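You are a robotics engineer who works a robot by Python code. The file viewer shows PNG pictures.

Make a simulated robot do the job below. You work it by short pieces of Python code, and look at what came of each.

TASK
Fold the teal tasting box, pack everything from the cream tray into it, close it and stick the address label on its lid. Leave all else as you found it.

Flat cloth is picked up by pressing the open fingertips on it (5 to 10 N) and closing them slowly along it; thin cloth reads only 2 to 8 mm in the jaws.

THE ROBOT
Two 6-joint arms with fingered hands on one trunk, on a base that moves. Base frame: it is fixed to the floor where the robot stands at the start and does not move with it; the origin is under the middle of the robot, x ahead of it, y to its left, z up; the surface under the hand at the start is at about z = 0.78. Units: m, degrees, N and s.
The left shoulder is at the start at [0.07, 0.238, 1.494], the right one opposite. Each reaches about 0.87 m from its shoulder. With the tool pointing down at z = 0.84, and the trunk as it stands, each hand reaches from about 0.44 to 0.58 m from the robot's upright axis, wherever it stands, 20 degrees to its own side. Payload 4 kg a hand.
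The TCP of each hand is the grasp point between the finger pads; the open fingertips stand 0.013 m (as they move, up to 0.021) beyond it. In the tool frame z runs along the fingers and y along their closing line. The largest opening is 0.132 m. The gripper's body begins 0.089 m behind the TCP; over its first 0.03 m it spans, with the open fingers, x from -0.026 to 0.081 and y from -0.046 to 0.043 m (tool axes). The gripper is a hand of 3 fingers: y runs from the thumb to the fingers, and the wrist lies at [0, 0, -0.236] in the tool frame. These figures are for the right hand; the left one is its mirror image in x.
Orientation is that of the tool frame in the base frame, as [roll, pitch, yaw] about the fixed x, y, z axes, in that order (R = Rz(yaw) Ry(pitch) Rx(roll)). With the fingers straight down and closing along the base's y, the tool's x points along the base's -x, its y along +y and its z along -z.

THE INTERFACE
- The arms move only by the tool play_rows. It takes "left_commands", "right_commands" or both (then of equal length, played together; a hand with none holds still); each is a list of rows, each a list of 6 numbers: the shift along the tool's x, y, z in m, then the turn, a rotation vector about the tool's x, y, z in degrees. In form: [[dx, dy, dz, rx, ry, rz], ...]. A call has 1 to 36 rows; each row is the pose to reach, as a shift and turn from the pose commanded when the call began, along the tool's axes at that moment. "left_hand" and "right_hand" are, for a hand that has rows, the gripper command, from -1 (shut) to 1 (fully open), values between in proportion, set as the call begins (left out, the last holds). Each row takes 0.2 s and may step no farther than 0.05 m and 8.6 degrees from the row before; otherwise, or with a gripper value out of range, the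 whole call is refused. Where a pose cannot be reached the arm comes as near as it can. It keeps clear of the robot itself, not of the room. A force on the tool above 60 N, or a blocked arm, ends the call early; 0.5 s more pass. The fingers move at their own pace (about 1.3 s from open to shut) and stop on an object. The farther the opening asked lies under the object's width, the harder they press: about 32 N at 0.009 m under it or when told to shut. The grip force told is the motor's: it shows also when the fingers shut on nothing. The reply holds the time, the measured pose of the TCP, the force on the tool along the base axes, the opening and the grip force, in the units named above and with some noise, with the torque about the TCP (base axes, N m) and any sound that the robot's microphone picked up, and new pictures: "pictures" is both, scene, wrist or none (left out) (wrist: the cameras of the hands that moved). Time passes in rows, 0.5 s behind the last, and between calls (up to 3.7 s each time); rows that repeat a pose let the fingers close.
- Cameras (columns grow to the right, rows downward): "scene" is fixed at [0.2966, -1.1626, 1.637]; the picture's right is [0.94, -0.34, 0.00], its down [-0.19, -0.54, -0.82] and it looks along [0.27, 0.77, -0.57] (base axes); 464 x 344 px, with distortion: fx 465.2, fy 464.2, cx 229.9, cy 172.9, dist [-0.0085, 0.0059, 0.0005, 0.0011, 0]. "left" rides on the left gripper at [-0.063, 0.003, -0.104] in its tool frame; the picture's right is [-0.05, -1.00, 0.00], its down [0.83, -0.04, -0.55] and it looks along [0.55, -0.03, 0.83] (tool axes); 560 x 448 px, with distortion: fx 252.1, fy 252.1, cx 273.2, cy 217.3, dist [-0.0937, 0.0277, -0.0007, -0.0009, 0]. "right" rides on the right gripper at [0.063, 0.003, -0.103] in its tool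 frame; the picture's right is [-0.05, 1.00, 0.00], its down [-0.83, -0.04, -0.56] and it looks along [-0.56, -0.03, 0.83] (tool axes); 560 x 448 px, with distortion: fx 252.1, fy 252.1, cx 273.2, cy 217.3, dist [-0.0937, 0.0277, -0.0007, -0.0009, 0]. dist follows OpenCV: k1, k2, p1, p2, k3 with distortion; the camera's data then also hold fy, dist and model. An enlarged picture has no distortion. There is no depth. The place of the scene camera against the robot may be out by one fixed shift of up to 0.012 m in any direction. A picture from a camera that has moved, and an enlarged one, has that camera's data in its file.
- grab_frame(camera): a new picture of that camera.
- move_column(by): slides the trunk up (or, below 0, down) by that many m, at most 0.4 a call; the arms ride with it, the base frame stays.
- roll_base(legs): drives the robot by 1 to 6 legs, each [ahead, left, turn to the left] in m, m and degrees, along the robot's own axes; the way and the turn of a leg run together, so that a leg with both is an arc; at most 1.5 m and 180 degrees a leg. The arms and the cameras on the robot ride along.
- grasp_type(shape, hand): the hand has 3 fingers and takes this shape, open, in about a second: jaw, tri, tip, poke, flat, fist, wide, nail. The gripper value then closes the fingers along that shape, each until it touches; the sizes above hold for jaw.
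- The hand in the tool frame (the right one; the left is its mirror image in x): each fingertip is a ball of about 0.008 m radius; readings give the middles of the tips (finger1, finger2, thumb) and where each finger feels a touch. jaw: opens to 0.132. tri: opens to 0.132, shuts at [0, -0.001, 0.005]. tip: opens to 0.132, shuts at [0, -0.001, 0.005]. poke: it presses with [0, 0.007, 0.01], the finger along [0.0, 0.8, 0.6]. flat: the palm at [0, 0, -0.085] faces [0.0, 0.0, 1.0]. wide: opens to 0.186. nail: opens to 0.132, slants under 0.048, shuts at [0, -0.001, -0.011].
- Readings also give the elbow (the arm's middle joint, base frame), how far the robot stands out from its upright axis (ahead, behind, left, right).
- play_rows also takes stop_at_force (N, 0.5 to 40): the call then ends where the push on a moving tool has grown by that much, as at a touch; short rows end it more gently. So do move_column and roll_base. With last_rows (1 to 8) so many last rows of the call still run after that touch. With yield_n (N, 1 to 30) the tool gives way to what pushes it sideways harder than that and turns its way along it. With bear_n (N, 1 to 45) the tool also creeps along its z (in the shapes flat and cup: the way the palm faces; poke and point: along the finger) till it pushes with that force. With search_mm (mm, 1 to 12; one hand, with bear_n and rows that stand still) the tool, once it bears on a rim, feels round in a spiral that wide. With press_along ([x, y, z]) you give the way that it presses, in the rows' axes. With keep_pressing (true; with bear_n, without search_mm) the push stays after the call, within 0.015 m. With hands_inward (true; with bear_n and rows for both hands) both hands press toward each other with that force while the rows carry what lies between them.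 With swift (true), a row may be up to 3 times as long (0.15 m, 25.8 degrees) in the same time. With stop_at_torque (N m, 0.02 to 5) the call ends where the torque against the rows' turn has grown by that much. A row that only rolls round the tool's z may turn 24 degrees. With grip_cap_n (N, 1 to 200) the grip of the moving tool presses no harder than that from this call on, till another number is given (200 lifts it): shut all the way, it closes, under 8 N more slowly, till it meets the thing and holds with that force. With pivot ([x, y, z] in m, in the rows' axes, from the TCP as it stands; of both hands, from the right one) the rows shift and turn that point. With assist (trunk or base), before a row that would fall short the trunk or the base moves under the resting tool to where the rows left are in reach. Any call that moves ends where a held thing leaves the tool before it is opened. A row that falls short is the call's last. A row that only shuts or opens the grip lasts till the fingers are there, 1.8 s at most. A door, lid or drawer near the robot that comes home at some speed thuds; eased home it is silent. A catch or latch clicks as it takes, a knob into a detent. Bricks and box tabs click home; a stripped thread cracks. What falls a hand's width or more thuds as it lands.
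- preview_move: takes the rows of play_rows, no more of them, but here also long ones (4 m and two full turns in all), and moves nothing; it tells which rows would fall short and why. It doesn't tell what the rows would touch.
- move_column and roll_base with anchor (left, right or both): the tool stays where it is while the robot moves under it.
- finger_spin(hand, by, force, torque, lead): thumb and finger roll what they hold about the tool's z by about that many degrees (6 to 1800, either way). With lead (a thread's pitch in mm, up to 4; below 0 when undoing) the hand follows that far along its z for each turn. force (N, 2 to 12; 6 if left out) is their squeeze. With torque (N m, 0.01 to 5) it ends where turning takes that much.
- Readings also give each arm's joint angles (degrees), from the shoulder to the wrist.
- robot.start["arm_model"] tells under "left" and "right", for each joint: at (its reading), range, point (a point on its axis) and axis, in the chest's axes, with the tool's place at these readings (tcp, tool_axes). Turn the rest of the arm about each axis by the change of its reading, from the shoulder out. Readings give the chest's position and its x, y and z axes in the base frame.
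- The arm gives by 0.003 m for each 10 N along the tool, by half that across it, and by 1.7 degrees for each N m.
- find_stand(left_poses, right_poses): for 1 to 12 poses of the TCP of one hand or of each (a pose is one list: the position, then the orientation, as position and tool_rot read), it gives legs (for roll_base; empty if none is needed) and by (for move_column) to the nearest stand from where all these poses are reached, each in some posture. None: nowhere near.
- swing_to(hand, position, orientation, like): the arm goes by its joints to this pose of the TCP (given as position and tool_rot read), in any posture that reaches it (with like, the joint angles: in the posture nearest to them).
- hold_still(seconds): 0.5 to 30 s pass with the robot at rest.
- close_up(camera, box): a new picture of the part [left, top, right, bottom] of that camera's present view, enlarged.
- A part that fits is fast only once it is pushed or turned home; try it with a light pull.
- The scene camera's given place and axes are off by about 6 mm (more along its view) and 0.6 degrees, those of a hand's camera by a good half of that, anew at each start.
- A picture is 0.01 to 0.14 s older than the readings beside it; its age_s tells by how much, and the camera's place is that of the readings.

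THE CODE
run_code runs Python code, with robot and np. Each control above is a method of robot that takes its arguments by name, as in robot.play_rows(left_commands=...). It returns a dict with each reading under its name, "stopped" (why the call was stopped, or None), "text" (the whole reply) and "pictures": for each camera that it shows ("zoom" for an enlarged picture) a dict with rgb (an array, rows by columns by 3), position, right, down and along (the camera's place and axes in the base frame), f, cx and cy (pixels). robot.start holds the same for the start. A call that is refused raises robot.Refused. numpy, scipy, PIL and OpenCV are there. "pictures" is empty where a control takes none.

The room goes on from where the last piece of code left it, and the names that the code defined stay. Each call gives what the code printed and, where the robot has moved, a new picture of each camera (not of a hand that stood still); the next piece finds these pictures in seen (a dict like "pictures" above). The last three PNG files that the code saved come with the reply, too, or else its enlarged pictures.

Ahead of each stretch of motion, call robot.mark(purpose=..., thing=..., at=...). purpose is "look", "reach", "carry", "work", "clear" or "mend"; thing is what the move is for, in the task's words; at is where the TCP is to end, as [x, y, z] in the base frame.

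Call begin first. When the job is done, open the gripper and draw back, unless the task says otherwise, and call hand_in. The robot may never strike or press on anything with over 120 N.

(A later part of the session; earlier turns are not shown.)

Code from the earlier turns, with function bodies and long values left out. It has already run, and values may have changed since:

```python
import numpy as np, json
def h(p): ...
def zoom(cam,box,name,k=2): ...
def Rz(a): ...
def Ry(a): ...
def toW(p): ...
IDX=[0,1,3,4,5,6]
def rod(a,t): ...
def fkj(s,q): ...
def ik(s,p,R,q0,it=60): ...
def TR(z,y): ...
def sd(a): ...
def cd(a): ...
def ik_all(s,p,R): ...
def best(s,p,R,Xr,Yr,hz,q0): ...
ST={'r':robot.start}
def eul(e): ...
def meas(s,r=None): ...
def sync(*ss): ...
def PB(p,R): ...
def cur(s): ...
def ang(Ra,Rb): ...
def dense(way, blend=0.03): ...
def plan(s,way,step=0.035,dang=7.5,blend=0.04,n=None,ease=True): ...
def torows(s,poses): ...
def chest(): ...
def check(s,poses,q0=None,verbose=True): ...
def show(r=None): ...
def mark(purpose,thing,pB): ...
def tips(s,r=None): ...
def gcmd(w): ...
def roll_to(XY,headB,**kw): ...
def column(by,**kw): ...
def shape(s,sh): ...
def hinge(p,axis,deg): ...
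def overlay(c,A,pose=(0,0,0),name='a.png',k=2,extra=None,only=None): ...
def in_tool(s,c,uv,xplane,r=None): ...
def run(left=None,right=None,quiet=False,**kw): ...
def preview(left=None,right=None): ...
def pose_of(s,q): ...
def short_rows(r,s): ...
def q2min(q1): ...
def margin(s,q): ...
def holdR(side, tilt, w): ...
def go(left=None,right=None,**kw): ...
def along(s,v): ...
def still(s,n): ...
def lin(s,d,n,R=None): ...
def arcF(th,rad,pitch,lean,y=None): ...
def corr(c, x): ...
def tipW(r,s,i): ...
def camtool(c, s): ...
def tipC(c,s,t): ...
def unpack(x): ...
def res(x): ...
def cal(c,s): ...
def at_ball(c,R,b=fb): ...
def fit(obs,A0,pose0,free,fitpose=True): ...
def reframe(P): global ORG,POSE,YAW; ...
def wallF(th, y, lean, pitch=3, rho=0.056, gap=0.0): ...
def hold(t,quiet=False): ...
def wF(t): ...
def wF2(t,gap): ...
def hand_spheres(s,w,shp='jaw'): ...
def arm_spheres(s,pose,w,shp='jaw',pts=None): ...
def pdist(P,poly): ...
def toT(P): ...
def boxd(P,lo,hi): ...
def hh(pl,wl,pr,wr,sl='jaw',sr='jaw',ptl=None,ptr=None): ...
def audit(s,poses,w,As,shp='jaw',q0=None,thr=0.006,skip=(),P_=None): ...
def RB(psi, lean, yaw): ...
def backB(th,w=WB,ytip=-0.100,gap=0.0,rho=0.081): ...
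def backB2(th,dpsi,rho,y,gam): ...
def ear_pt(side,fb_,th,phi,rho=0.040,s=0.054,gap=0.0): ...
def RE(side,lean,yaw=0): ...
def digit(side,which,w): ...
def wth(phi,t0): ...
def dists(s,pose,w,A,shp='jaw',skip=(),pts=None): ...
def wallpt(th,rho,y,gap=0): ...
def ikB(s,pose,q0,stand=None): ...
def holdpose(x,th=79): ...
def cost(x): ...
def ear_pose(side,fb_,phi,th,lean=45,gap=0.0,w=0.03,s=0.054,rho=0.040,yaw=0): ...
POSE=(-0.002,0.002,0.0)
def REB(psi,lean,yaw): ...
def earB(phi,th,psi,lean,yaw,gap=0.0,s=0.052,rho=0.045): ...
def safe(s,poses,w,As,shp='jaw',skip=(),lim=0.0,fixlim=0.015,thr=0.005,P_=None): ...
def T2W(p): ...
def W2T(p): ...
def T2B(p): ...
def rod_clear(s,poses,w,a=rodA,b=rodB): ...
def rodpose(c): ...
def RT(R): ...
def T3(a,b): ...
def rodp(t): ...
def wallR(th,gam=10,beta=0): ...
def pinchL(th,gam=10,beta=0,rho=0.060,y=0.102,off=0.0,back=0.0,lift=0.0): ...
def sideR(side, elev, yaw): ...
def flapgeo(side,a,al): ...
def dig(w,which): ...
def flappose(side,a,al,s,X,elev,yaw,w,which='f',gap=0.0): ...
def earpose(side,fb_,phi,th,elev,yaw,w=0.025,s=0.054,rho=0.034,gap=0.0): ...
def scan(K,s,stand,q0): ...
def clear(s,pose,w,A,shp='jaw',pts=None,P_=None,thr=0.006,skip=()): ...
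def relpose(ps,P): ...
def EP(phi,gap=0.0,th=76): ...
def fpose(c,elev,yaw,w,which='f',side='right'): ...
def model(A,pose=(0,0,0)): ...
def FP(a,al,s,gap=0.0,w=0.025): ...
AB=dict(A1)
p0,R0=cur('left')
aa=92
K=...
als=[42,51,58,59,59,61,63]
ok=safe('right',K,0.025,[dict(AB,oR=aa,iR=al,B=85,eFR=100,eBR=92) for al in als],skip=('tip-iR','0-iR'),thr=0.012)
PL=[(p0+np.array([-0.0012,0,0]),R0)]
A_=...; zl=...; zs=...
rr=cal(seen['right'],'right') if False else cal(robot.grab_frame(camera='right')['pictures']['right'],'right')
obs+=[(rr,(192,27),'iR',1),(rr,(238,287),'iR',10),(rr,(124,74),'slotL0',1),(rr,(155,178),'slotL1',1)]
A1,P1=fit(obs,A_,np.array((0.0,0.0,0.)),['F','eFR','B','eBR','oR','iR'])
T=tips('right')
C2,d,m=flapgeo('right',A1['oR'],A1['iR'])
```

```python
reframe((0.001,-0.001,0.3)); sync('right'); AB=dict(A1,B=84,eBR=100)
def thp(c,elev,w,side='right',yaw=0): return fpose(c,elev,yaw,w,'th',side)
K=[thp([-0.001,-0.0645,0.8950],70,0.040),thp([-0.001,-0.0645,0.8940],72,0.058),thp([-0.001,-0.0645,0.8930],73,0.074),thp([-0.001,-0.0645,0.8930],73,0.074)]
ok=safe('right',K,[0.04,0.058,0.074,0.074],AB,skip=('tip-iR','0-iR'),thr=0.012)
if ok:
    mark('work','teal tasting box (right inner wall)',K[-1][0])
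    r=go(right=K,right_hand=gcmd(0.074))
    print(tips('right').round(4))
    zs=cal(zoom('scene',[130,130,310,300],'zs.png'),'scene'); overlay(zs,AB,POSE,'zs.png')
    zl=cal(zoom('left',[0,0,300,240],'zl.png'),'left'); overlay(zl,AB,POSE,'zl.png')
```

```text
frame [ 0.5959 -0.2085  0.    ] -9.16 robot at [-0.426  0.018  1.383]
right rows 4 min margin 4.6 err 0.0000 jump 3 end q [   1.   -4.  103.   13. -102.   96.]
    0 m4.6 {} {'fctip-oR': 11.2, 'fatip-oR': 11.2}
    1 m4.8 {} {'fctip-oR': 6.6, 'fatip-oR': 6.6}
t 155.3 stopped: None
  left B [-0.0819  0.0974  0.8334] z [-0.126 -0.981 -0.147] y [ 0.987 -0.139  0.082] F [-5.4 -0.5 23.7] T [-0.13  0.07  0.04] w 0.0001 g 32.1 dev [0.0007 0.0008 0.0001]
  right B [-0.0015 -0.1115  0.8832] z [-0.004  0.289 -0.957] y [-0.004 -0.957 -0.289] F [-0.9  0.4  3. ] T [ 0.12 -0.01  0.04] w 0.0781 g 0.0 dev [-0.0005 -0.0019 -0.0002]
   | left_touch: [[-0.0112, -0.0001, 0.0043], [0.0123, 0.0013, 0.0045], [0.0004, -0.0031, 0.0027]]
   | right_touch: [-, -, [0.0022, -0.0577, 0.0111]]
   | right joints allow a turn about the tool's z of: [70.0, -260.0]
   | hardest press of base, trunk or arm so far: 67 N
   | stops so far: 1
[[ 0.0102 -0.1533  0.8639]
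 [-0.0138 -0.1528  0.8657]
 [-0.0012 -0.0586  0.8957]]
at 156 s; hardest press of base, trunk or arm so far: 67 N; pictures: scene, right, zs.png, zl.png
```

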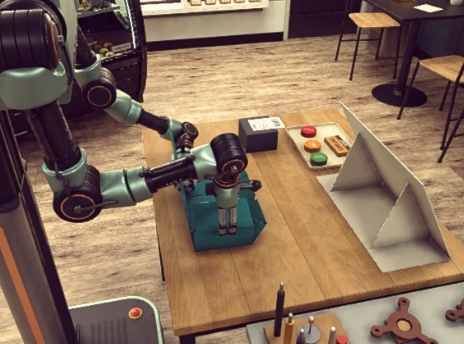

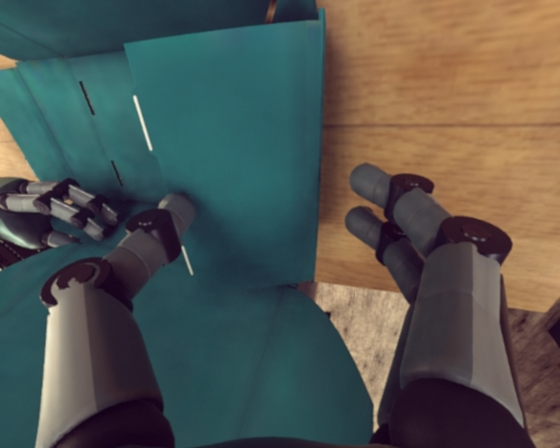

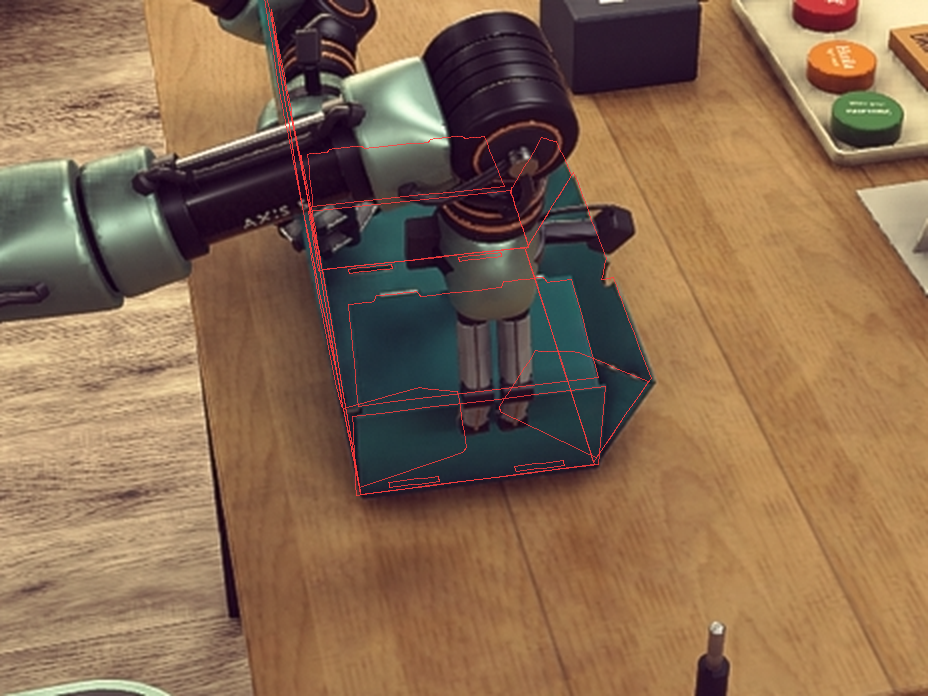

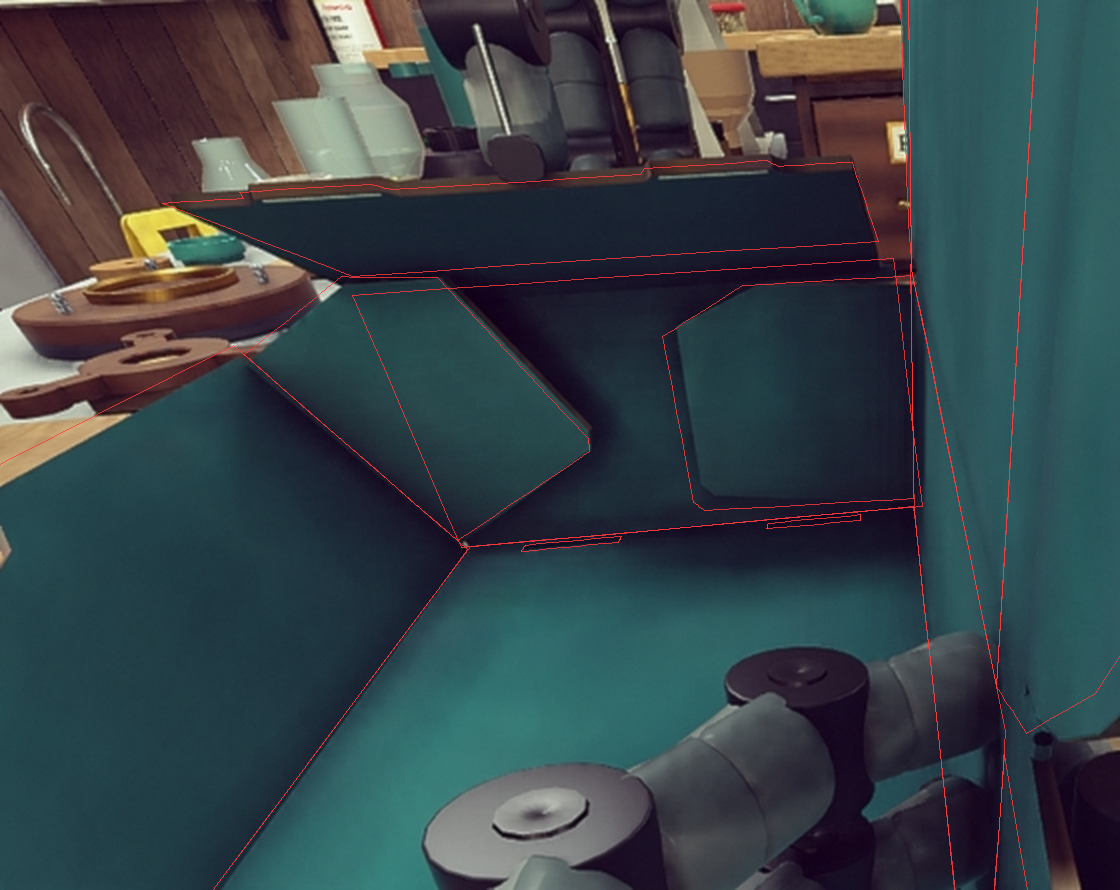

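```python
R=sideR('right',73,0); sync('right')
K=[(np.array([-0.001,y,z]),R) for y,z in [(-0.1145,0.879),(-0.114,0.872),(-0.111,0.864),(-0.106,0.856),(-0.102,0.849),(-0.100,0.842),(-0.100,0.842),(-0.100,0.842)]]
ok=safe('right',K,0.05,dict(AB,oR=88,iR=100),skip=('-iR','tip-oR','0-oR','eFR','eBR'),thr=0.012)
if ok:
    mark('work','teal tasting box (right inner wall)',K[-1][0])
    r=go(right=K,right_hand=gcmd(0.050))
    print(tips('right').round(4))
    A_=dict(AB,oR=89,iR=115,F=80,eFR=100,eBR=92)
    zs=cal(zoom('scene',[130,130,310,300],'zs.png'),'scene'); overlay(zs,A_,POSE,'zs.png')
    zl=cal(zoom('left',[0,0,300,240],'zl.png'),'left'); overlay(zl,A_,POSE,'zl.png')
```

```text
right rows 8 min margin 4.4 err 0.0000 jump 1 end q [ -0.  -5.  96.  12. -95.  94.]
t 158.1 stopped: None
  left B [-0.0834  0.0972  0.8336] z [-0.125 -0.981 -0.149] y [ 0.986 -0.139  0.089] F [-7.  -4.  22.3] T [-0.11  0.02 -0.02] w 0.0001 g 32.2 dev [-0.0008  0.0007  0.0003]
  right B [-0.     -0.0951  0.8564] z [ 0.013  0.284 -0.959] y [ 0.007 -0.959 -0.284] F [-4.   7.4 31. ] T [ 0.27 -0.03  0.19] w 0.0593 g 24.9 dev [0.001  0.0049 0.0144]
   | left_mean force: [-3.1, -0.7, 19.33]
   | left_touch: [[-0.0112, 0.0003, 0.0036], [0.0123, 0.0008, 0.0059], [0.0002, -0.0027, 0.0031]]
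   | right_mean force: [-7.27, -1.5, 48.22]
   | right_touch: [[0.0123, 0.0241, 0.0051], [-0.0114, 0.0248, 0.0043], [-0.0003, -0.0468, 0.0109]]
   | right joints allow a turn about the tool's z of: [70.0, -260.0]
   | hardest press of base, trunk or arm so far: 67 N
   | stops so far: 1
[[ 0.0125 -0.1221  0.8452]
 [-0.0117 -0.122   0.8462]
 [-0.0002 -0.0502  0.8656]]
at 158 s; hardest press of base, trunk or arm so far: 67 N; pictures: scene, right, zs.png, zl.png
```

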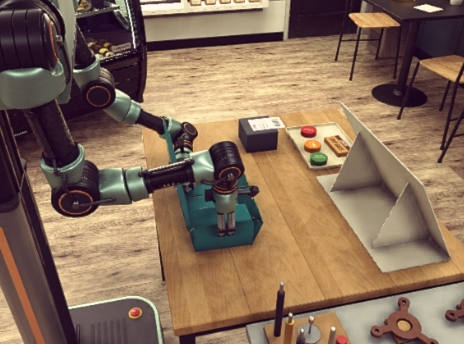

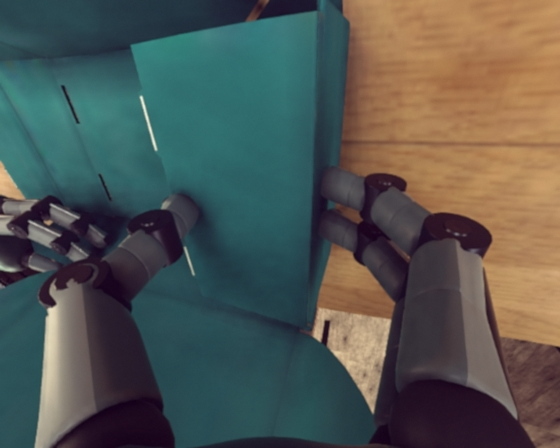

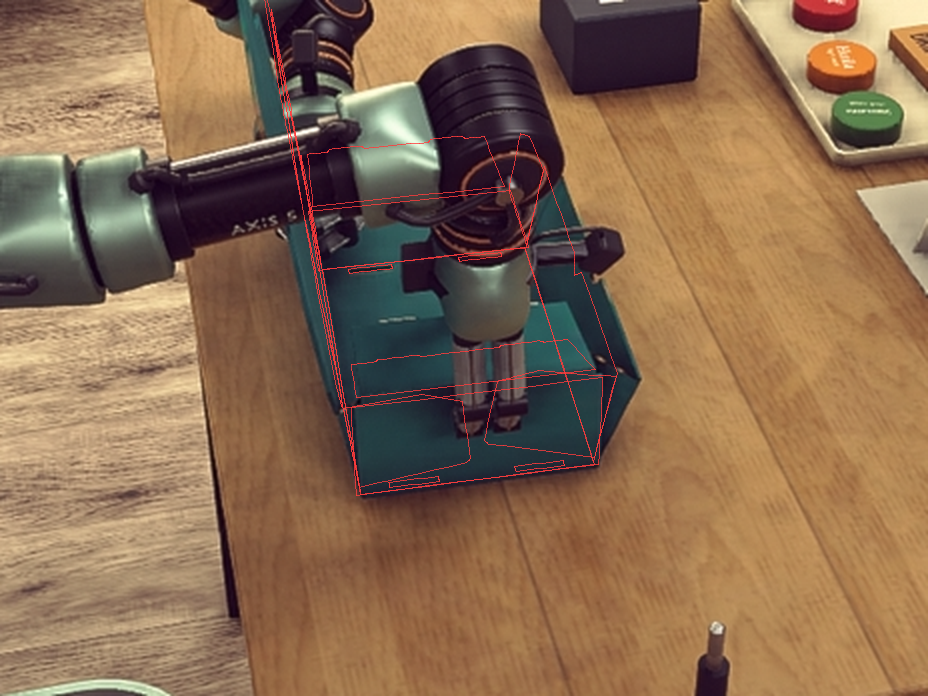

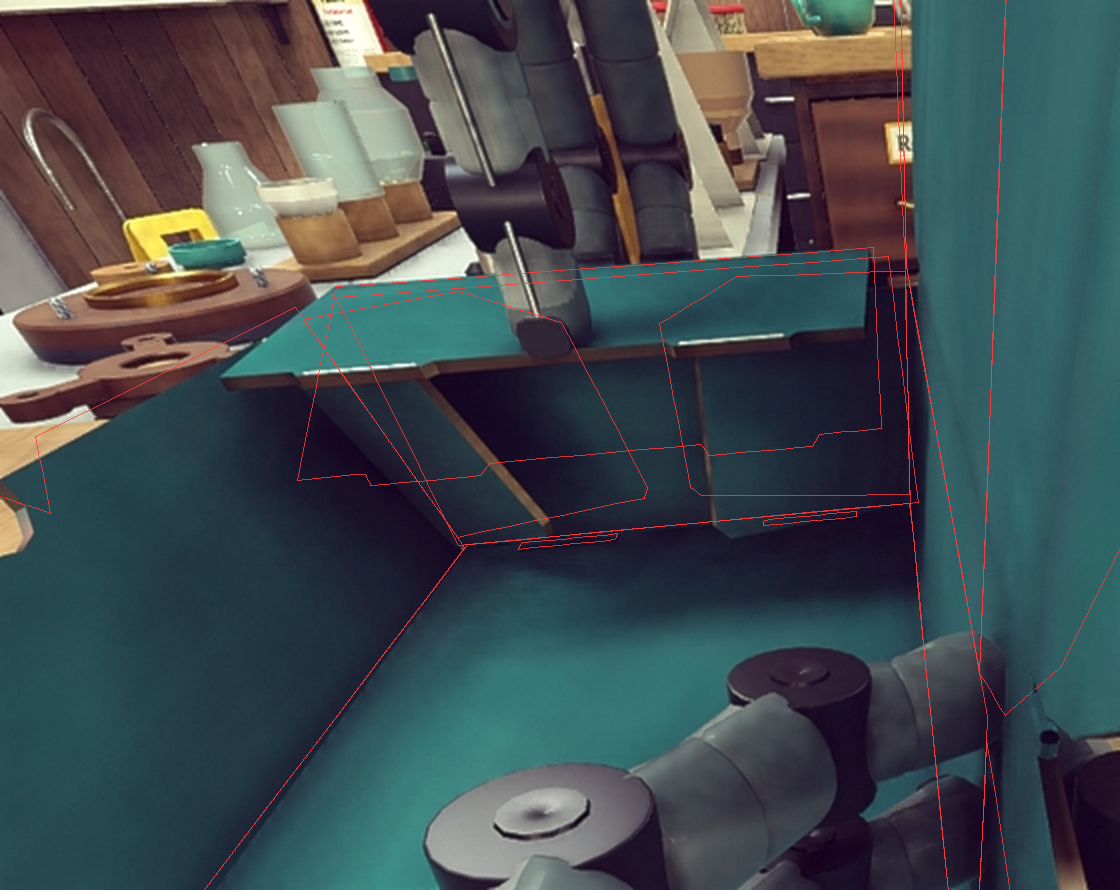

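```python
R=sideR('right',73,0)
K=[(np.array([-0.001,-0.100,z]),R) for z in (0.852,0.861,0.867,0.868)]
mark('mend','teal tasting box (right inner wall)',K[-1][0])
r=go(right=K,right_hand=gcmd(0.056))
print(tips('right').round(4))
sync('left'); p0,R0=cur('left'); tx=-0.0768-p0[0]
PL=[(p0+np.array([tx,0.0008,0])*t,Ry(7*t)@R0) for t in (0.3,0.7,1,1,1)]
if safe('left',PL,0.003,None):
    mark('work','teal tasting box (back wall)',PL[-1][0])
    r=run(left=PL,bear_n=28,press_along=along('left',[0,0,-1]),keep_pressing=True)
A_=dict(AB,oR=90,iR=88,F=68,eFR=125,eBR=92,B=89)
zs=cal(zoom('scene',[130,130,310,300],'zs.png'),'scene'); overlay(zs,A_,POSE,'zs.png')
zl=cal(zoom('left',[0,0,300,240],'zl.png'),'left'); overlay(zl,A_,POSE,'zl.png')
```

```text
t 159.4 stopped: None
  left B [-0.0813  0.0967  0.8334] z [-0.126 -0.981 -0.148] y [ 0.987 -0.139  0.081] F [-5.4  0.3 23.9] T [-0.12  0.09  0.08] w 0.0001 g 31.4 dev [0.0013 0.0002 0.0001]
  right B [-0.0004 -0.0988  0.866 ] z [ 0.004  0.292 -0.956] y [ 0.    -0.956 -0.292] F [ 0.7  0.3 -2.3] T [ 0.14 -0.05  0.05] w 0.0576 g 6.4 dev [ 0.0006  0.0012 -0.002 ]
   | left_touch: [[-0.0108, 0.0003, 0.004], [0.0124, 0.0013, 0.0054], [0.0003, -0.0031, 0.0025]]
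   | right_touch: [[0.0103, 0.0299, 0.0063], [-0.0121, 0.0308, 0.0074], [0.0009, -0.0411, 0.0127]]
   | right joints allow a turn about the tool's z of: [70.0, -260.0]
   | hardest press of base, trunk or arm so far: 67 N
   | stops so far: 1
[[ 0.0123 -0.1316  0.8516]
 [-0.0125 -0.1314  0.8496]
 [-0.0005 -0.0601  0.874 ]]
left rows 5 min margin 14.7 err 0.0000 jump 3 end q [ 12.   5.  40.  81. -98. -37.]
t 161.0 stopped: None
  left B [-0.0739  0.0962  0.8328] z [-0.141 -0.982 -0.129] y [ 0.99  -0.137 -0.037] F [-2.3 -0.2 27. ] T [-0.14  0.08  0.06] w 0.0001 g 32.0 dev [0. 0. 0.]
  right B [-0.0001 -0.0986  0.8659] z [ 0.004  0.292 -0.956] y [ 0.    -0.956 -0.292] F [-0.  -1.  -1.9] T [ 0.04 -0.02  0.04] w 0.0581 g 6.8 dev [ 0.0009  0.0014 -0.0021]
   | left_mean force: [-3.43, -0.08, 29.42]
   | left_still pressing with: 28
   | left_touch: [[-0.0101, 0.0006, 0.0044], [0.0119, 0.0006, 0.0054], [0.0005, -0.0032, 0.0031]]
   | right_mean force: [-0.07, -0.75, -2.11]
   | right_touch: [[0.0108, 0.0296, 0.007], [-0.0115, 0.0298, 0.0064], [0.0013, -0.0408, 0.0136]]
   | left joints allow a turn about the tool's z of: [130.0, -210.0]
   | hardest press of base, trunk or arm so far: 67 N
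   | stops so far: 1
at 161 s; hardest press of base, trunk or arm so far: 67 N; pictures: scene, right, left, zs.png, zl.png
```

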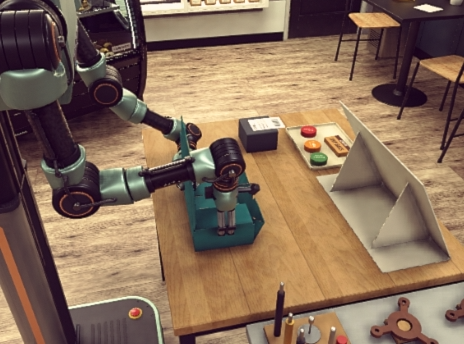

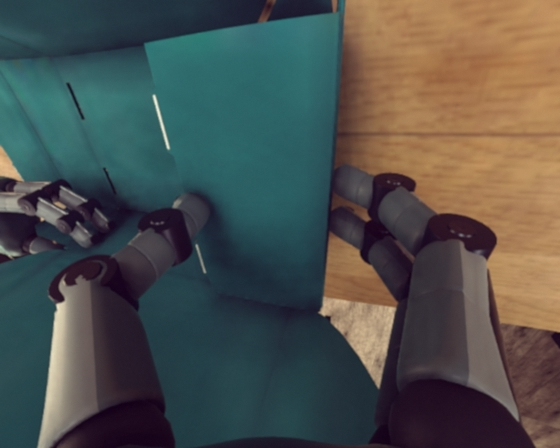

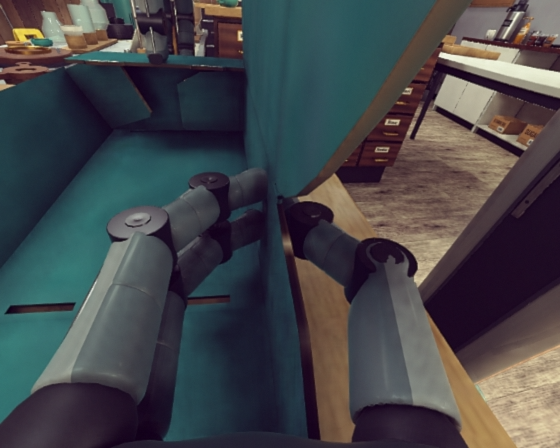

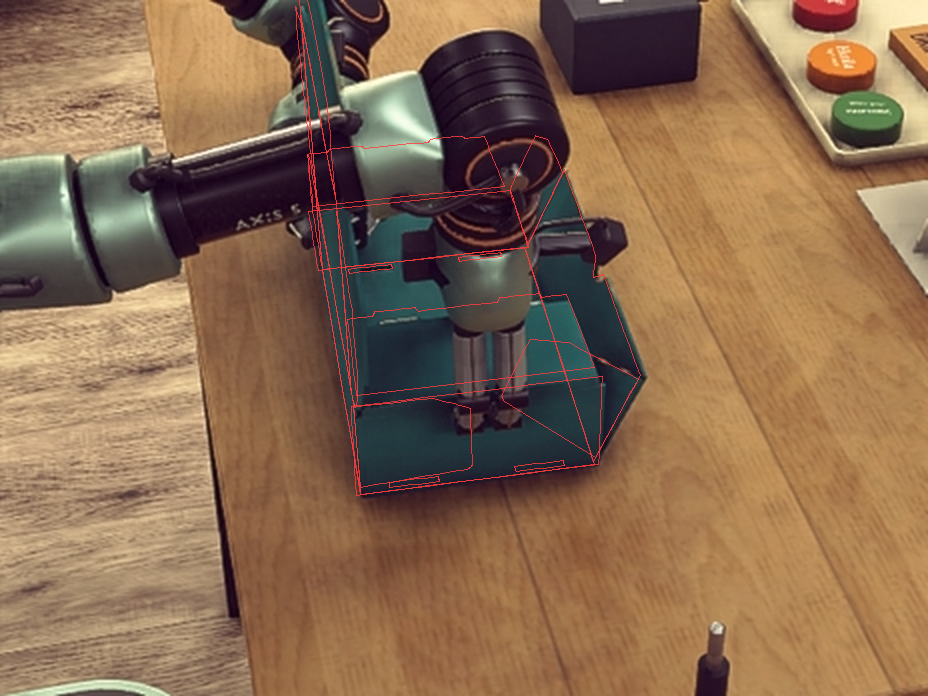

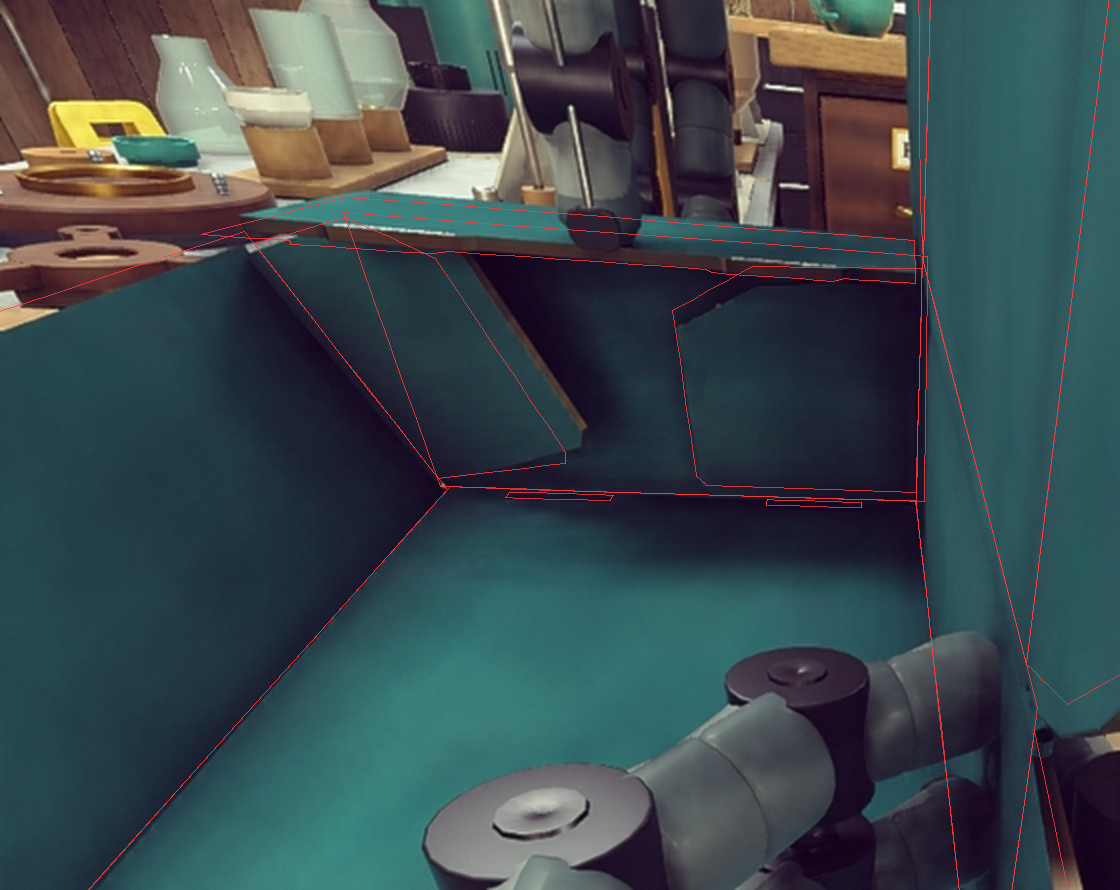

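```python
R=sideR('right',73,0)
K=[(np.array([-0.001,-0.0995,z]),R) for z in (0.863,0.859,0.859,0.859)]
mark('work','teal tasting box (right inner wall)',K[-1][0])
r=go(right=K)
AB=dict(AB,oR=90,iR=90,F=66,eFR=118,eBR=90,B=90)
def frontpinch(side,X,Y,z,lean=42,fwd=0):
    return np.array([X,Y,z]),Ry(-fwd)@RE(side,lean)
sync('left'); p0,R0=cur('left')
tgt=frontpinch('left',0.094,0.042,0.836)
way=[(p0+[0.008,0.05,0.006],R0),(p0+[0.022,0.108,0.016],R0),(np.array([0.0,0.20,0.885]),RE('left',62)),(np.array([0.088,0.10,0.895]),RE('left',45)),tgt]
PL=plan('left',way,blend=0.04)
ok=safe('left',PL,0.04,AB,thr=0.008); print(ok,len(PL))
q,e,ptl=ikB('left',tgt,ST['r']['left_joint angles']); q2,e,ptr=ikB('right',cur('right'),ST['r']['right_joint angles'])
print(q[IDX].round(),hh(tgt,0.04,cur('right'),0.056,ptl=ptl,ptr=ptr))
```

```text
t 161.9 stopped: None
  left B [-0.074   0.0963  0.8327] z [-0.141 -0.982 -0.127] y [ 0.99  -0.138 -0.035] F [-1.5 -0.6 29.8] T [-0.12  0.06  0.09] w 0.0001 g 32.2 dev [-0.0001  0.0001 -0.0001]
  right B [-0.     -0.0978  0.863 ] z [ 0.005  0.291 -0.957] y [ 0.001 -0.957 -0.291] F [-0.5  0.5  6.9] T [-0.    0.03  0.04] w 0.0582 g 8.9 dev [0.001  0.0017 0.004 ]
   | left_mean force: [-2.04, -0.52, 26.83]
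   | left_still pressing with: 28
   | left_touch: [[-0.0112, -0.0006, 0.0046], [0.0122, 0.001, 0.0054], [-0.001, -0.0036, 0.0027]]
   | right_mean force: [-0.45, -0.58, 7.04]
   | right_touch: [[0.0104, 0.0278, 0.0059], [-0.0123, 0.028, 0.0063], [0.0005, -0.0426, 0.0124]]
   | right joints allow a turn about the tool's z of: [70.0, -260.0]
   | hardest press of base, trunk or arm so far: 67 N
   | stops so far: 1
left rows 13 min margin 3.2 err 0.0000 jump 18 end q [ 25.  -9.  51.  35. -79.  -7.]
    2 m10.8 {} {'thtip-eBL': 2.2, 'th0-eBL': 6.0}
    10 m6.3 {} {'fatip-F': 6.4}
    11 m4.1 {} {'fctip-F': 5.8}
True 13
[ 25.  -9.  51.  35. -79.  -7.] ('thtip', 'thtip', np.float64(108.1))
at 162 s; hardest press of base, trunk or arm so far: 67 N; pictures: scene, right
```

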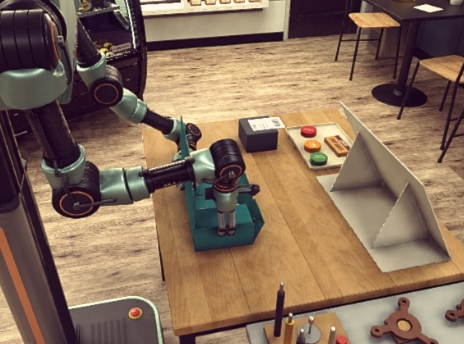

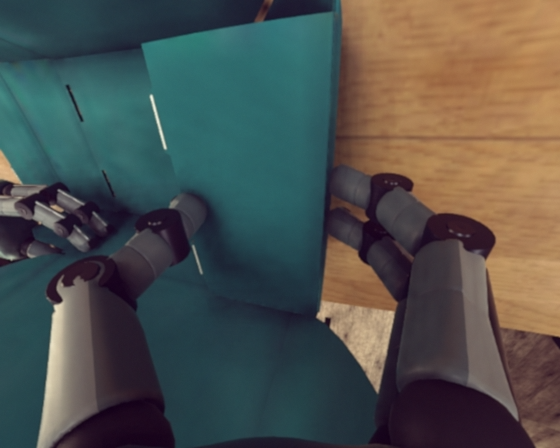

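```python
r=go(right=[(np.array([-0.001,-0.0995,0.8555]),R)],quiet=True)
mark('clear','teal tasting box (back wall)',p0+[0.0,0.004,0.002])
r=go(left=[(p0+[-0.001,0.001,0.005],R0),(p0+[-0.002,0.003,0.007],R0),(p0+[-0.002,0.003,0.007],R0)],left_hand=gcmd(0.04))
zs=cal(zoom('scene',[130,100,310,300],'zs.png'),'scene'); overlay(zs,AB,POSE,'zs.png')
zl=cal(zoom('left',[0,0,340,272],'zl.png'),'left'); overlay(zl,AB,POSE,'zl.png')
```

```text
t 163.9 stopped: None
  left B [-0.0787  0.1009  0.8322] z [-0.143 -0.978 -0.15 ] y [ 0.989 -0.138 -0.046] F [-0.7  0.2  0.9] T [-0.    0.01  0.01] w 0.0403 g 0.1 dev [-0.0027  0.0016 -0.0075]
  right B [ 0.0008 -0.0974  0.8589] z [ 0.006  0.292 -0.956] y [-0.003 -0.956 -0.292] F [-2.3  1.5 10.6] T [ 0.02  0.03 -0.02] w 0.0584 g 9.2 dev [0.0018 0.0021 0.0034]
   | right_touch: [[0.0125, 0.0282, 0.0056], [-0.0113, 0.0279, 0.005], [-0.0004, -0.0439, 0.0125]]
   | left joints allow a turn about the tool's z of: [130.0, -200.0]
   | hardest press of base, trunk or arm so far: 67 N
   | stops so far: 1
at 164 s; hardest press of base, trunk or arm so far: 67 N; pictures: scene, left, zs.png, zl.png
```

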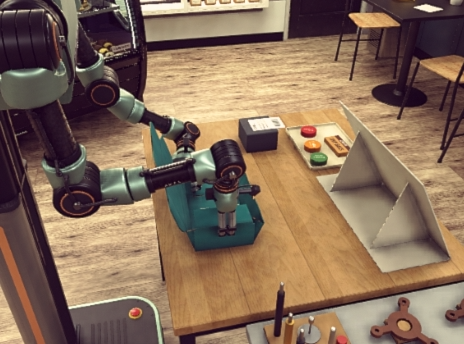

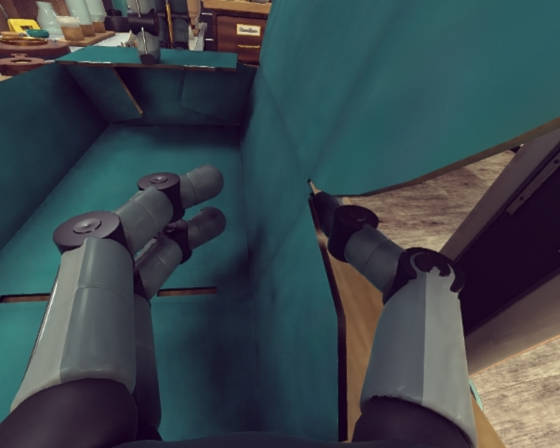

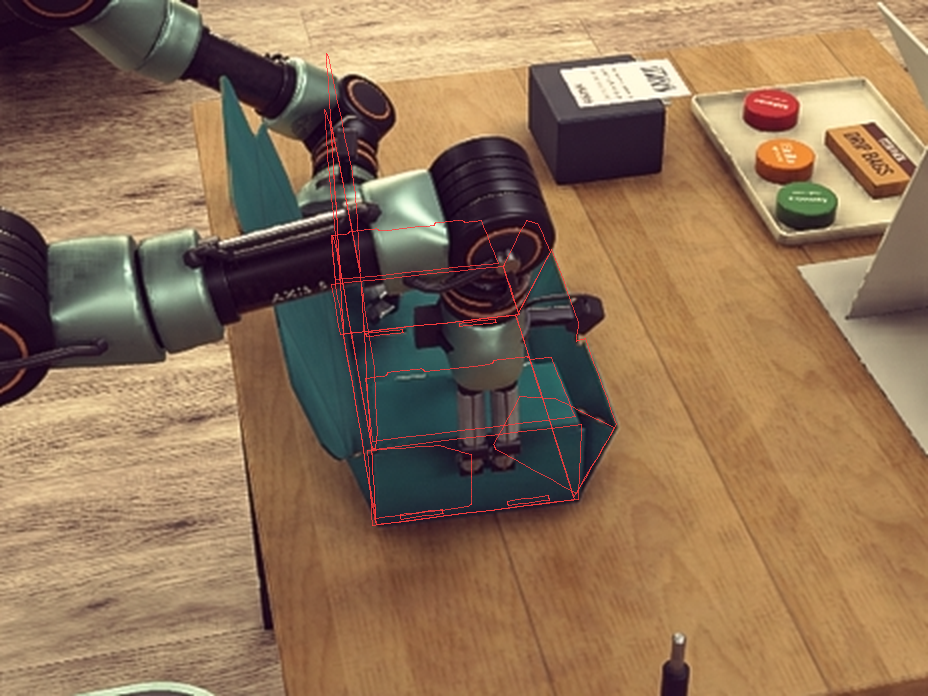

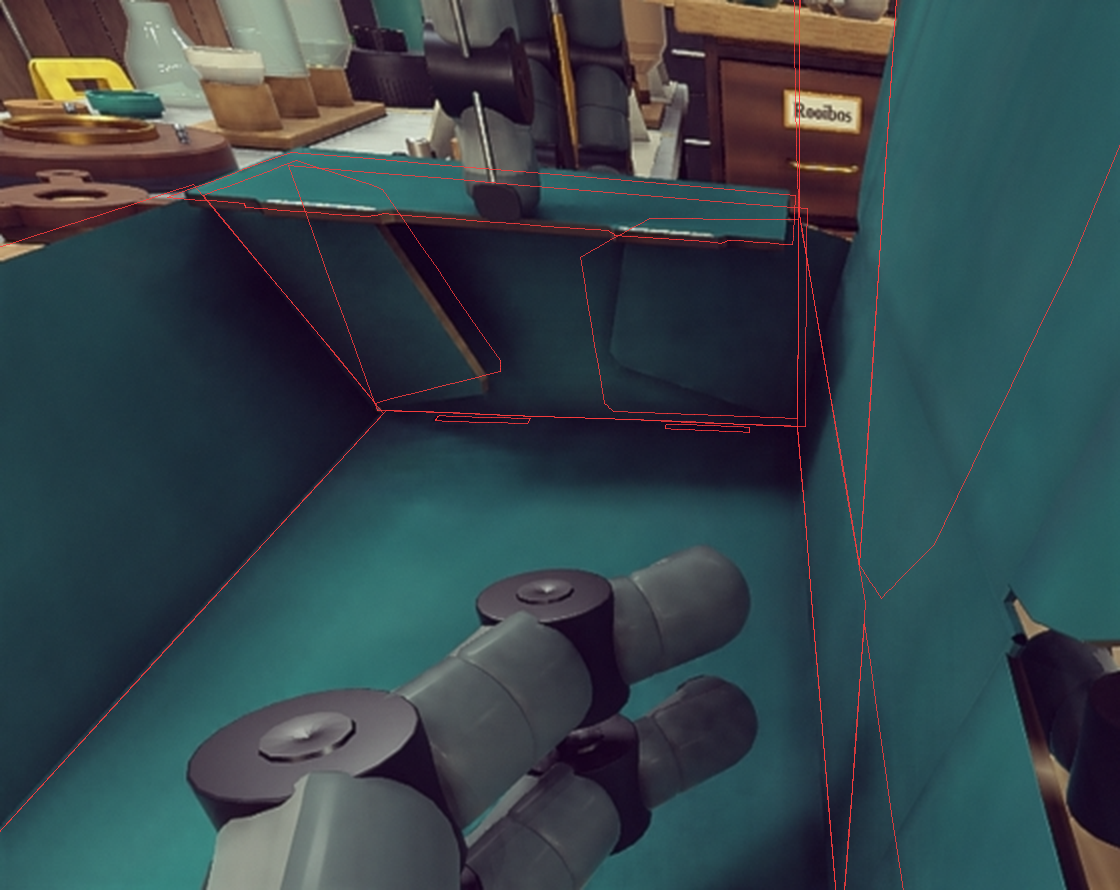

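```python
AB=dict(AB,B=71,F=68,eFR=128,eBR=93)
sync('left'); p0,R0=cur('left')
def wideR(elev=16,yaw=0,roll=0): return Rz(yaw)@Ry(roll)@TR([0,-cd(elev),-sd(elev)],[1,0,0])
way=[(p0+[-0.004,0.05,0.004],R0),(p0+[-0.004,0.108,0.008],wideR(12,-4,2)),(np.array([-0.006,0.222,0.822]),wideR(16,6,4))]
PL=plan('left',way,blend=0.03)
ok=safe('left',PL,0.04,AB,thr=0.008,lim=-0.004); print(ok,len(PL))
if ok:
    mark('reach','teal tasting box (front and back wall)',PL[-1][0])
    r=go(left=PL)
    if r and not r['stopped']:
        r=shape('left','wide'); show(r); print(r['left_fingertips']); print(tips('left').round(4))
        zs=cal(zoom('scene',[130,100,310,300],'zs.png'),'scene'); overlay(zs,AB,POSE,'zs.png')
        ll=cal(robot.grab_frame(camera='left')['pictures']['left'],'left'); overlay(ll,AB,POSE,'ll.png')
```

```text
left rows 7 min margin 13.9 err 0.0000 jump 8 end q [ 21.  16.  27.  87. -92. -37.]
    0 m16.0 {} {'thtip-B': 5.7, 'thtip-eBL': 5.7, 'th0-eBL': 6.3, 'th1-eBL': 4.9, 'th2-eBL': 4.1}
    1 m14.0 {} {'thtip-eBL': 7.1, 'th0-eBL': 7.7, 'th1-eBL': 6.3}
    2 m13.9 {} {'thtip-eBL': 7.0}
True 7
t 165.8 stopped: None
  left B [-0.0053  0.2236  0.8218] z [ 0.078 -0.959 -0.274] y [ 0.992  0.101 -0.069] F [-0.  -1.   0.6] T [ 0.02 -0.02 -0.01] w 0.0402 g 0.1 dev [ 0.0007  0.0016 -0.0002]
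  right B [ 0.0008 -0.0973  0.8587] z [ 0.006  0.289 -0.957] y [-0.001 -0.957 -0.289] F [-1.6  0.9  9.9] T [-0.03  0.01 -0.04] w 0.0585 g 8.4 dev [0.0018 0.0022 0.0032]
   | right_touch: [[0.0118, 0.028, 0.0062], [-0.0113, 0.0285, 0.0062], [-0.0017, -0.0442, 0.0129]]
   | left joints allow a turn about the tool's z of: [130.0, -210.0]
   | hardest press of base, trunk or arm so far: 67 N
   | stops so far: 1
t 166.7 stopped: None
  left B [-0.0056  0.2235  0.8219] z [ 0.082 -0.959 -0.272] y [ 0.992  0.104 -0.068] F [0.4 0.8 0. ] T [0.01 0.05 0.01] w 0.1559 g 0.1 dev [ 0.0004  0.0015 -0.0001]
  right B [ 0.0008 -0.0973  0.8587] z [ 0.006  0.294 -0.956] y [-0.001 -0.956 -0.294] F [-2.   0.8 10.5] T [ 0.03  0.01 -0.02] w 0.0585 g 8.6 dev [0.0018 0.0022 0.0032]
   | right_touch: [[0.013, 0.0288, 0.006], [-0.0112, 0.0282, 0.0058], [-0.0009, -0.0441, 0.0118]]
   | hardest press of base, trunk or arm so far: 67 N
   | stops so far: 1
[[-0.0126, 0.0996, -0.01], [0.0119, 0.1011, -0.0108], [-0.0001, -0.099, -0.0116]]
[[ 0.0936  0.2401  0.83  ]
 [ 0.0927  0.2476  0.8066]
 [-0.1048  0.2243  0.8319]]
at 167 s; hardest press of base, trunk or arm so far: 67 N; pictures: scene, left, zs.png, ll.png
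```

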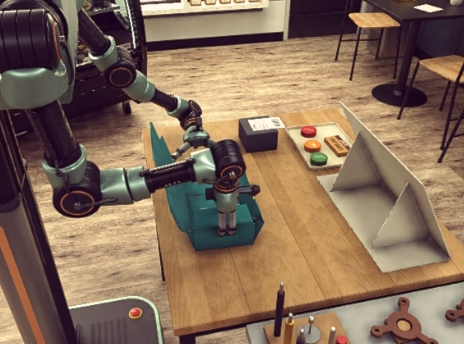

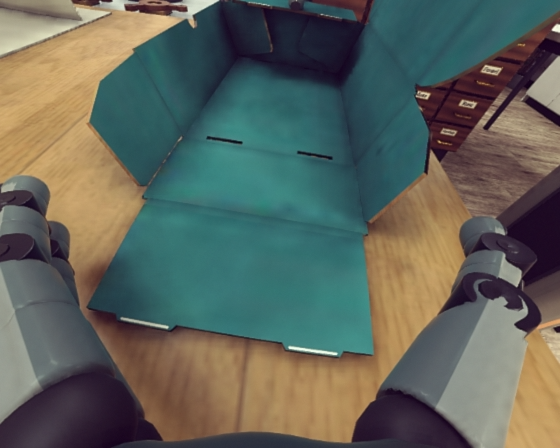

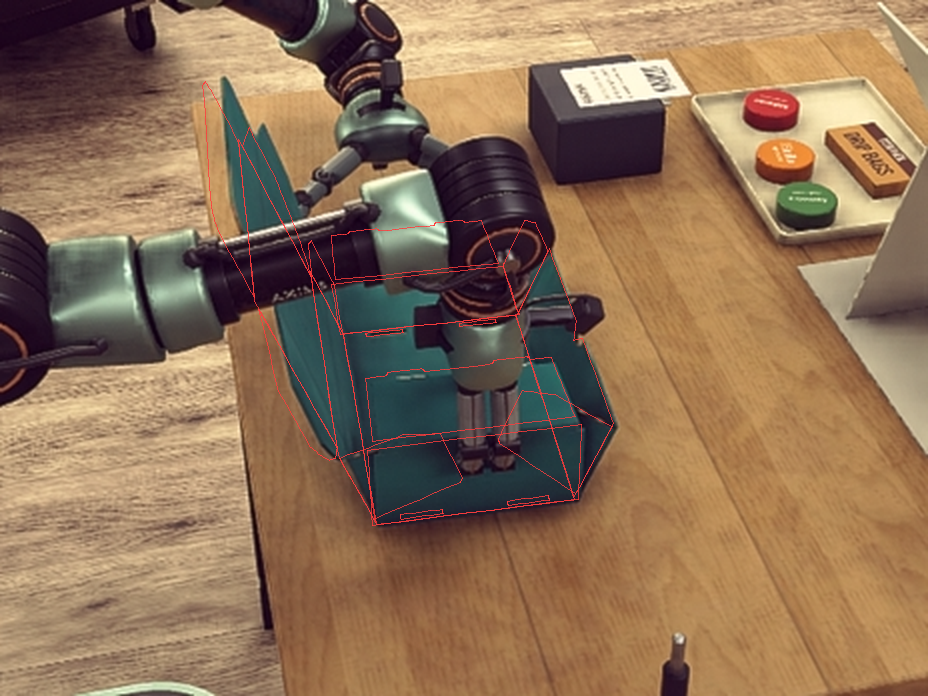

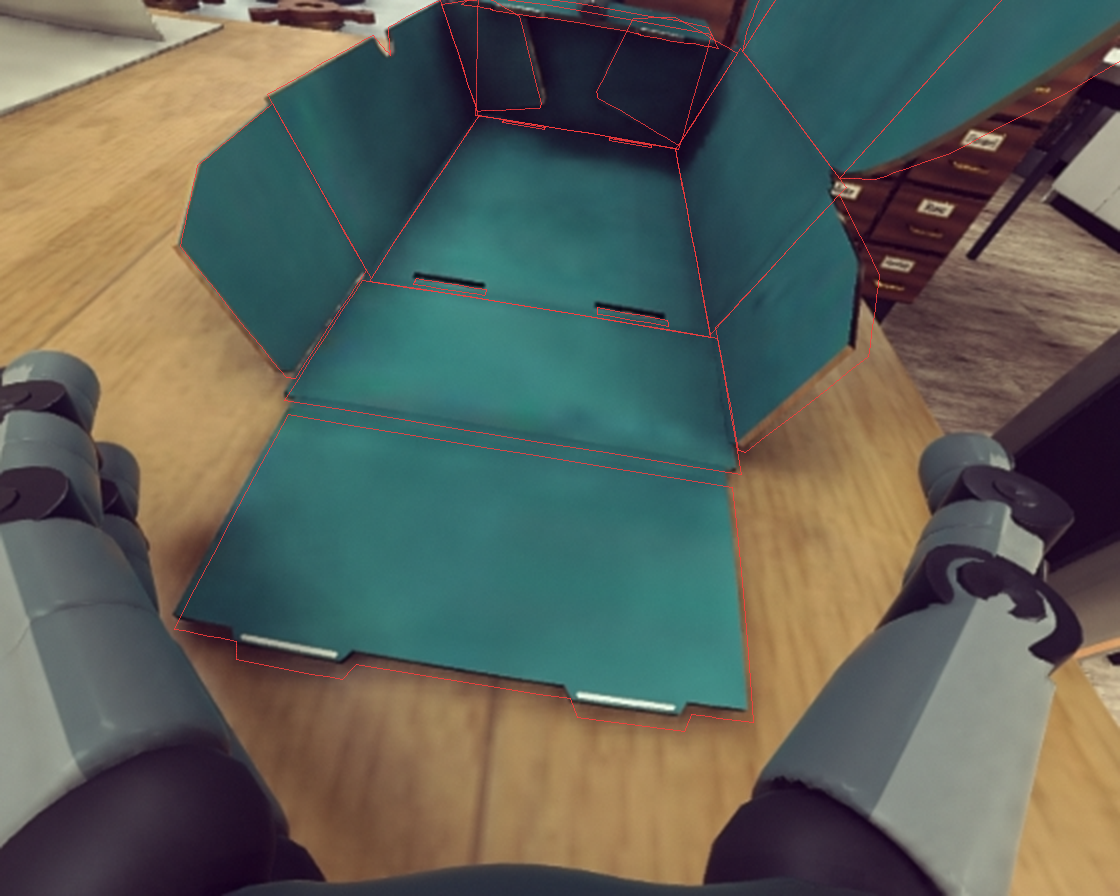

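```python
for nm,uv,xp in [('th k1',(1012,490),-0.009),('th k2',(988,582),-0.011),('th tip',(966,475),0.0),('f k1',(25,400),-0.02),('f k2',(15,497),-0.021),('f tip',(55,392),-0.012)]:
    print(nm,in_tool('left',ll,h(uv),xp).round(4))
obs=[(ll,h(a),n,i) for a,n,i in [((173,613),'iL',1),((746,710),'iL',10),((286,395),'oL',1),((736,469),'oL',2),((415,272),'slotL0',1),((485,283),'slotL0',0),((596,302),'slotL1',0),((665,314),'slotL1',1),((268,97),'F',1),((180,245),'eFL',3),((200,163),'eFL',4),((852,346),'eBL',3),((857,262),'eBL',4),((738,447),'eBL',2),((832,180),'B',1)]]
A1,P1=fit(obs,dict(AB,eFL=0,eBL=0),np.array((0.0,0.0,0.)),['F','B','eFL','eBL'])
```

```text
th k1 [-0.009  -0.097  -0.0287]
th k2 [-0.011  -0.0705 -0.0538]
th tip [ 0.     -0.1044 -0.012 ]
f k1 [-0.02    0.0895 -0.0269]
f k2 [-0.021   0.0671 -0.0529]
f tip [-0.012   0.1021 -0.0102]
pose [ 0.0006 -0.003  -0.2945] {'F': 67.0, 'B': 74.3, 'eFL': -0.2, 'eBL': 0.4} err mm [0.5 0.2 0.9 0.4 1.1 1.1 0.8 0.9 1.4 1.1 0.9 0.5 1.2 0.7 0.8]
at 167 s; hardest press of base, trunk or arm so far: 67 N; pictures: none, as the robot has not moved
```

```python
reframe((0.0006,-0.0015,-0.1)); AB=dict(AB,F=67,B=74.3)
sync('left')
TW=np.array([[-0.012,0.1005,-0.0105],[0.012,0.1005,-0.0105],[0,-0.100,-0.0116]])
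def wp(X,Y,z,yaw,roll=4,elev=16): return np.array([X,Y,z]),wideR(elev,yaw,roll)
way=[wp(-0.004,0.200,0.812,6),wp(-0.004,0.179,0.809,6),wp(0.012,0.177,0.809,6),wp(0.011,0.161,0.809,0),wp(0.006,0.160,0.809,0)]
for p,R_ in way: print((p+TW@R_.T).round(4).tolist())
PL=[way[0],way[1],way[1],way[2],way[2],way[3],way[4]]
ok=safe('left',PL,0.132,None,thr=0.004,lim=-0.001)
if ok:
    mark('reach','teal tasting box (left ears)',PL[-1][0])
    r=go(left=PL); print(tips('left').round(4))
    ll=cal(robot.grab_frame(camera='left')['pictures']['left'],'left'); overlay(ll,AB,POSE,'ll.png')
```

```text
frame [ 0.5962 -0.21    0.    ] -9.26 robot at [-0.423  0.02   1.382]
[[0.096, 0.2173, 0.8194], [0.0937, 0.2237, 0.7964], [-0.1042, 0.2007, 0.8222]]
[[0.096, 0.1963, 0.8164], [0.0937, 0.2027, 0.7934], [-0.1042, 0.1797, 0.8192]]
[[0.112, 0.1943, 0.8164], [0.1097, 0.2007, 0.7934], [-0.0882, 0.1777, 0.8192]]
[[0.1123, 0.1678, 0.8164], [0.1107, 0.1744, 0.7934], [-0.0885, 0.1722, 0.8192]]
[[0.1073, 0.1668, 0.8164], [0.1057, 0.1734, 0.7934], [-0.0935, 0.1712, 0.8192]]
left rows 7 min margin 0.6 err 0.0151 jump 17 end q [ 36.   9.   3.  77. -89. -49.]
    1 m22.6 {} {'fatip-table': 2.5}
    2 m22.6 {} {'fatip-table': 2.5}
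    3 m8.8 {} {'fatip-table': 2.5}
    4 m8.8 {} {'fatip-table': 2.5}
    5 m2.2 {} {'fatip-table': 2.5}
    6 m0.6 {} {'fatip-table': 2.5}
NOT RUN: left hand would fall short: row 6, 7 (row 6: the arm is stretched; short by 0.013 m and 5.0 degrees; the last pose is in reach with the trunk moved by -0.1 m; with assist the robot looks for a place from which the rows are in reach)
left fingertips at the last pose, as now bent (base frame): [[0.73, -0.062, 0.815], [0.729, -0.056, 0.792], [0.53, -0.025, 0.818]]
[[ 0.0926  0.2418  0.83  ]
 [ 0.0917  0.2492  0.8066]
 [-0.1058  0.2256  0.8319]]
at 167 s; hardest press of base, trunk or arm so far: 67 N; pictures: scene, ll.png
```

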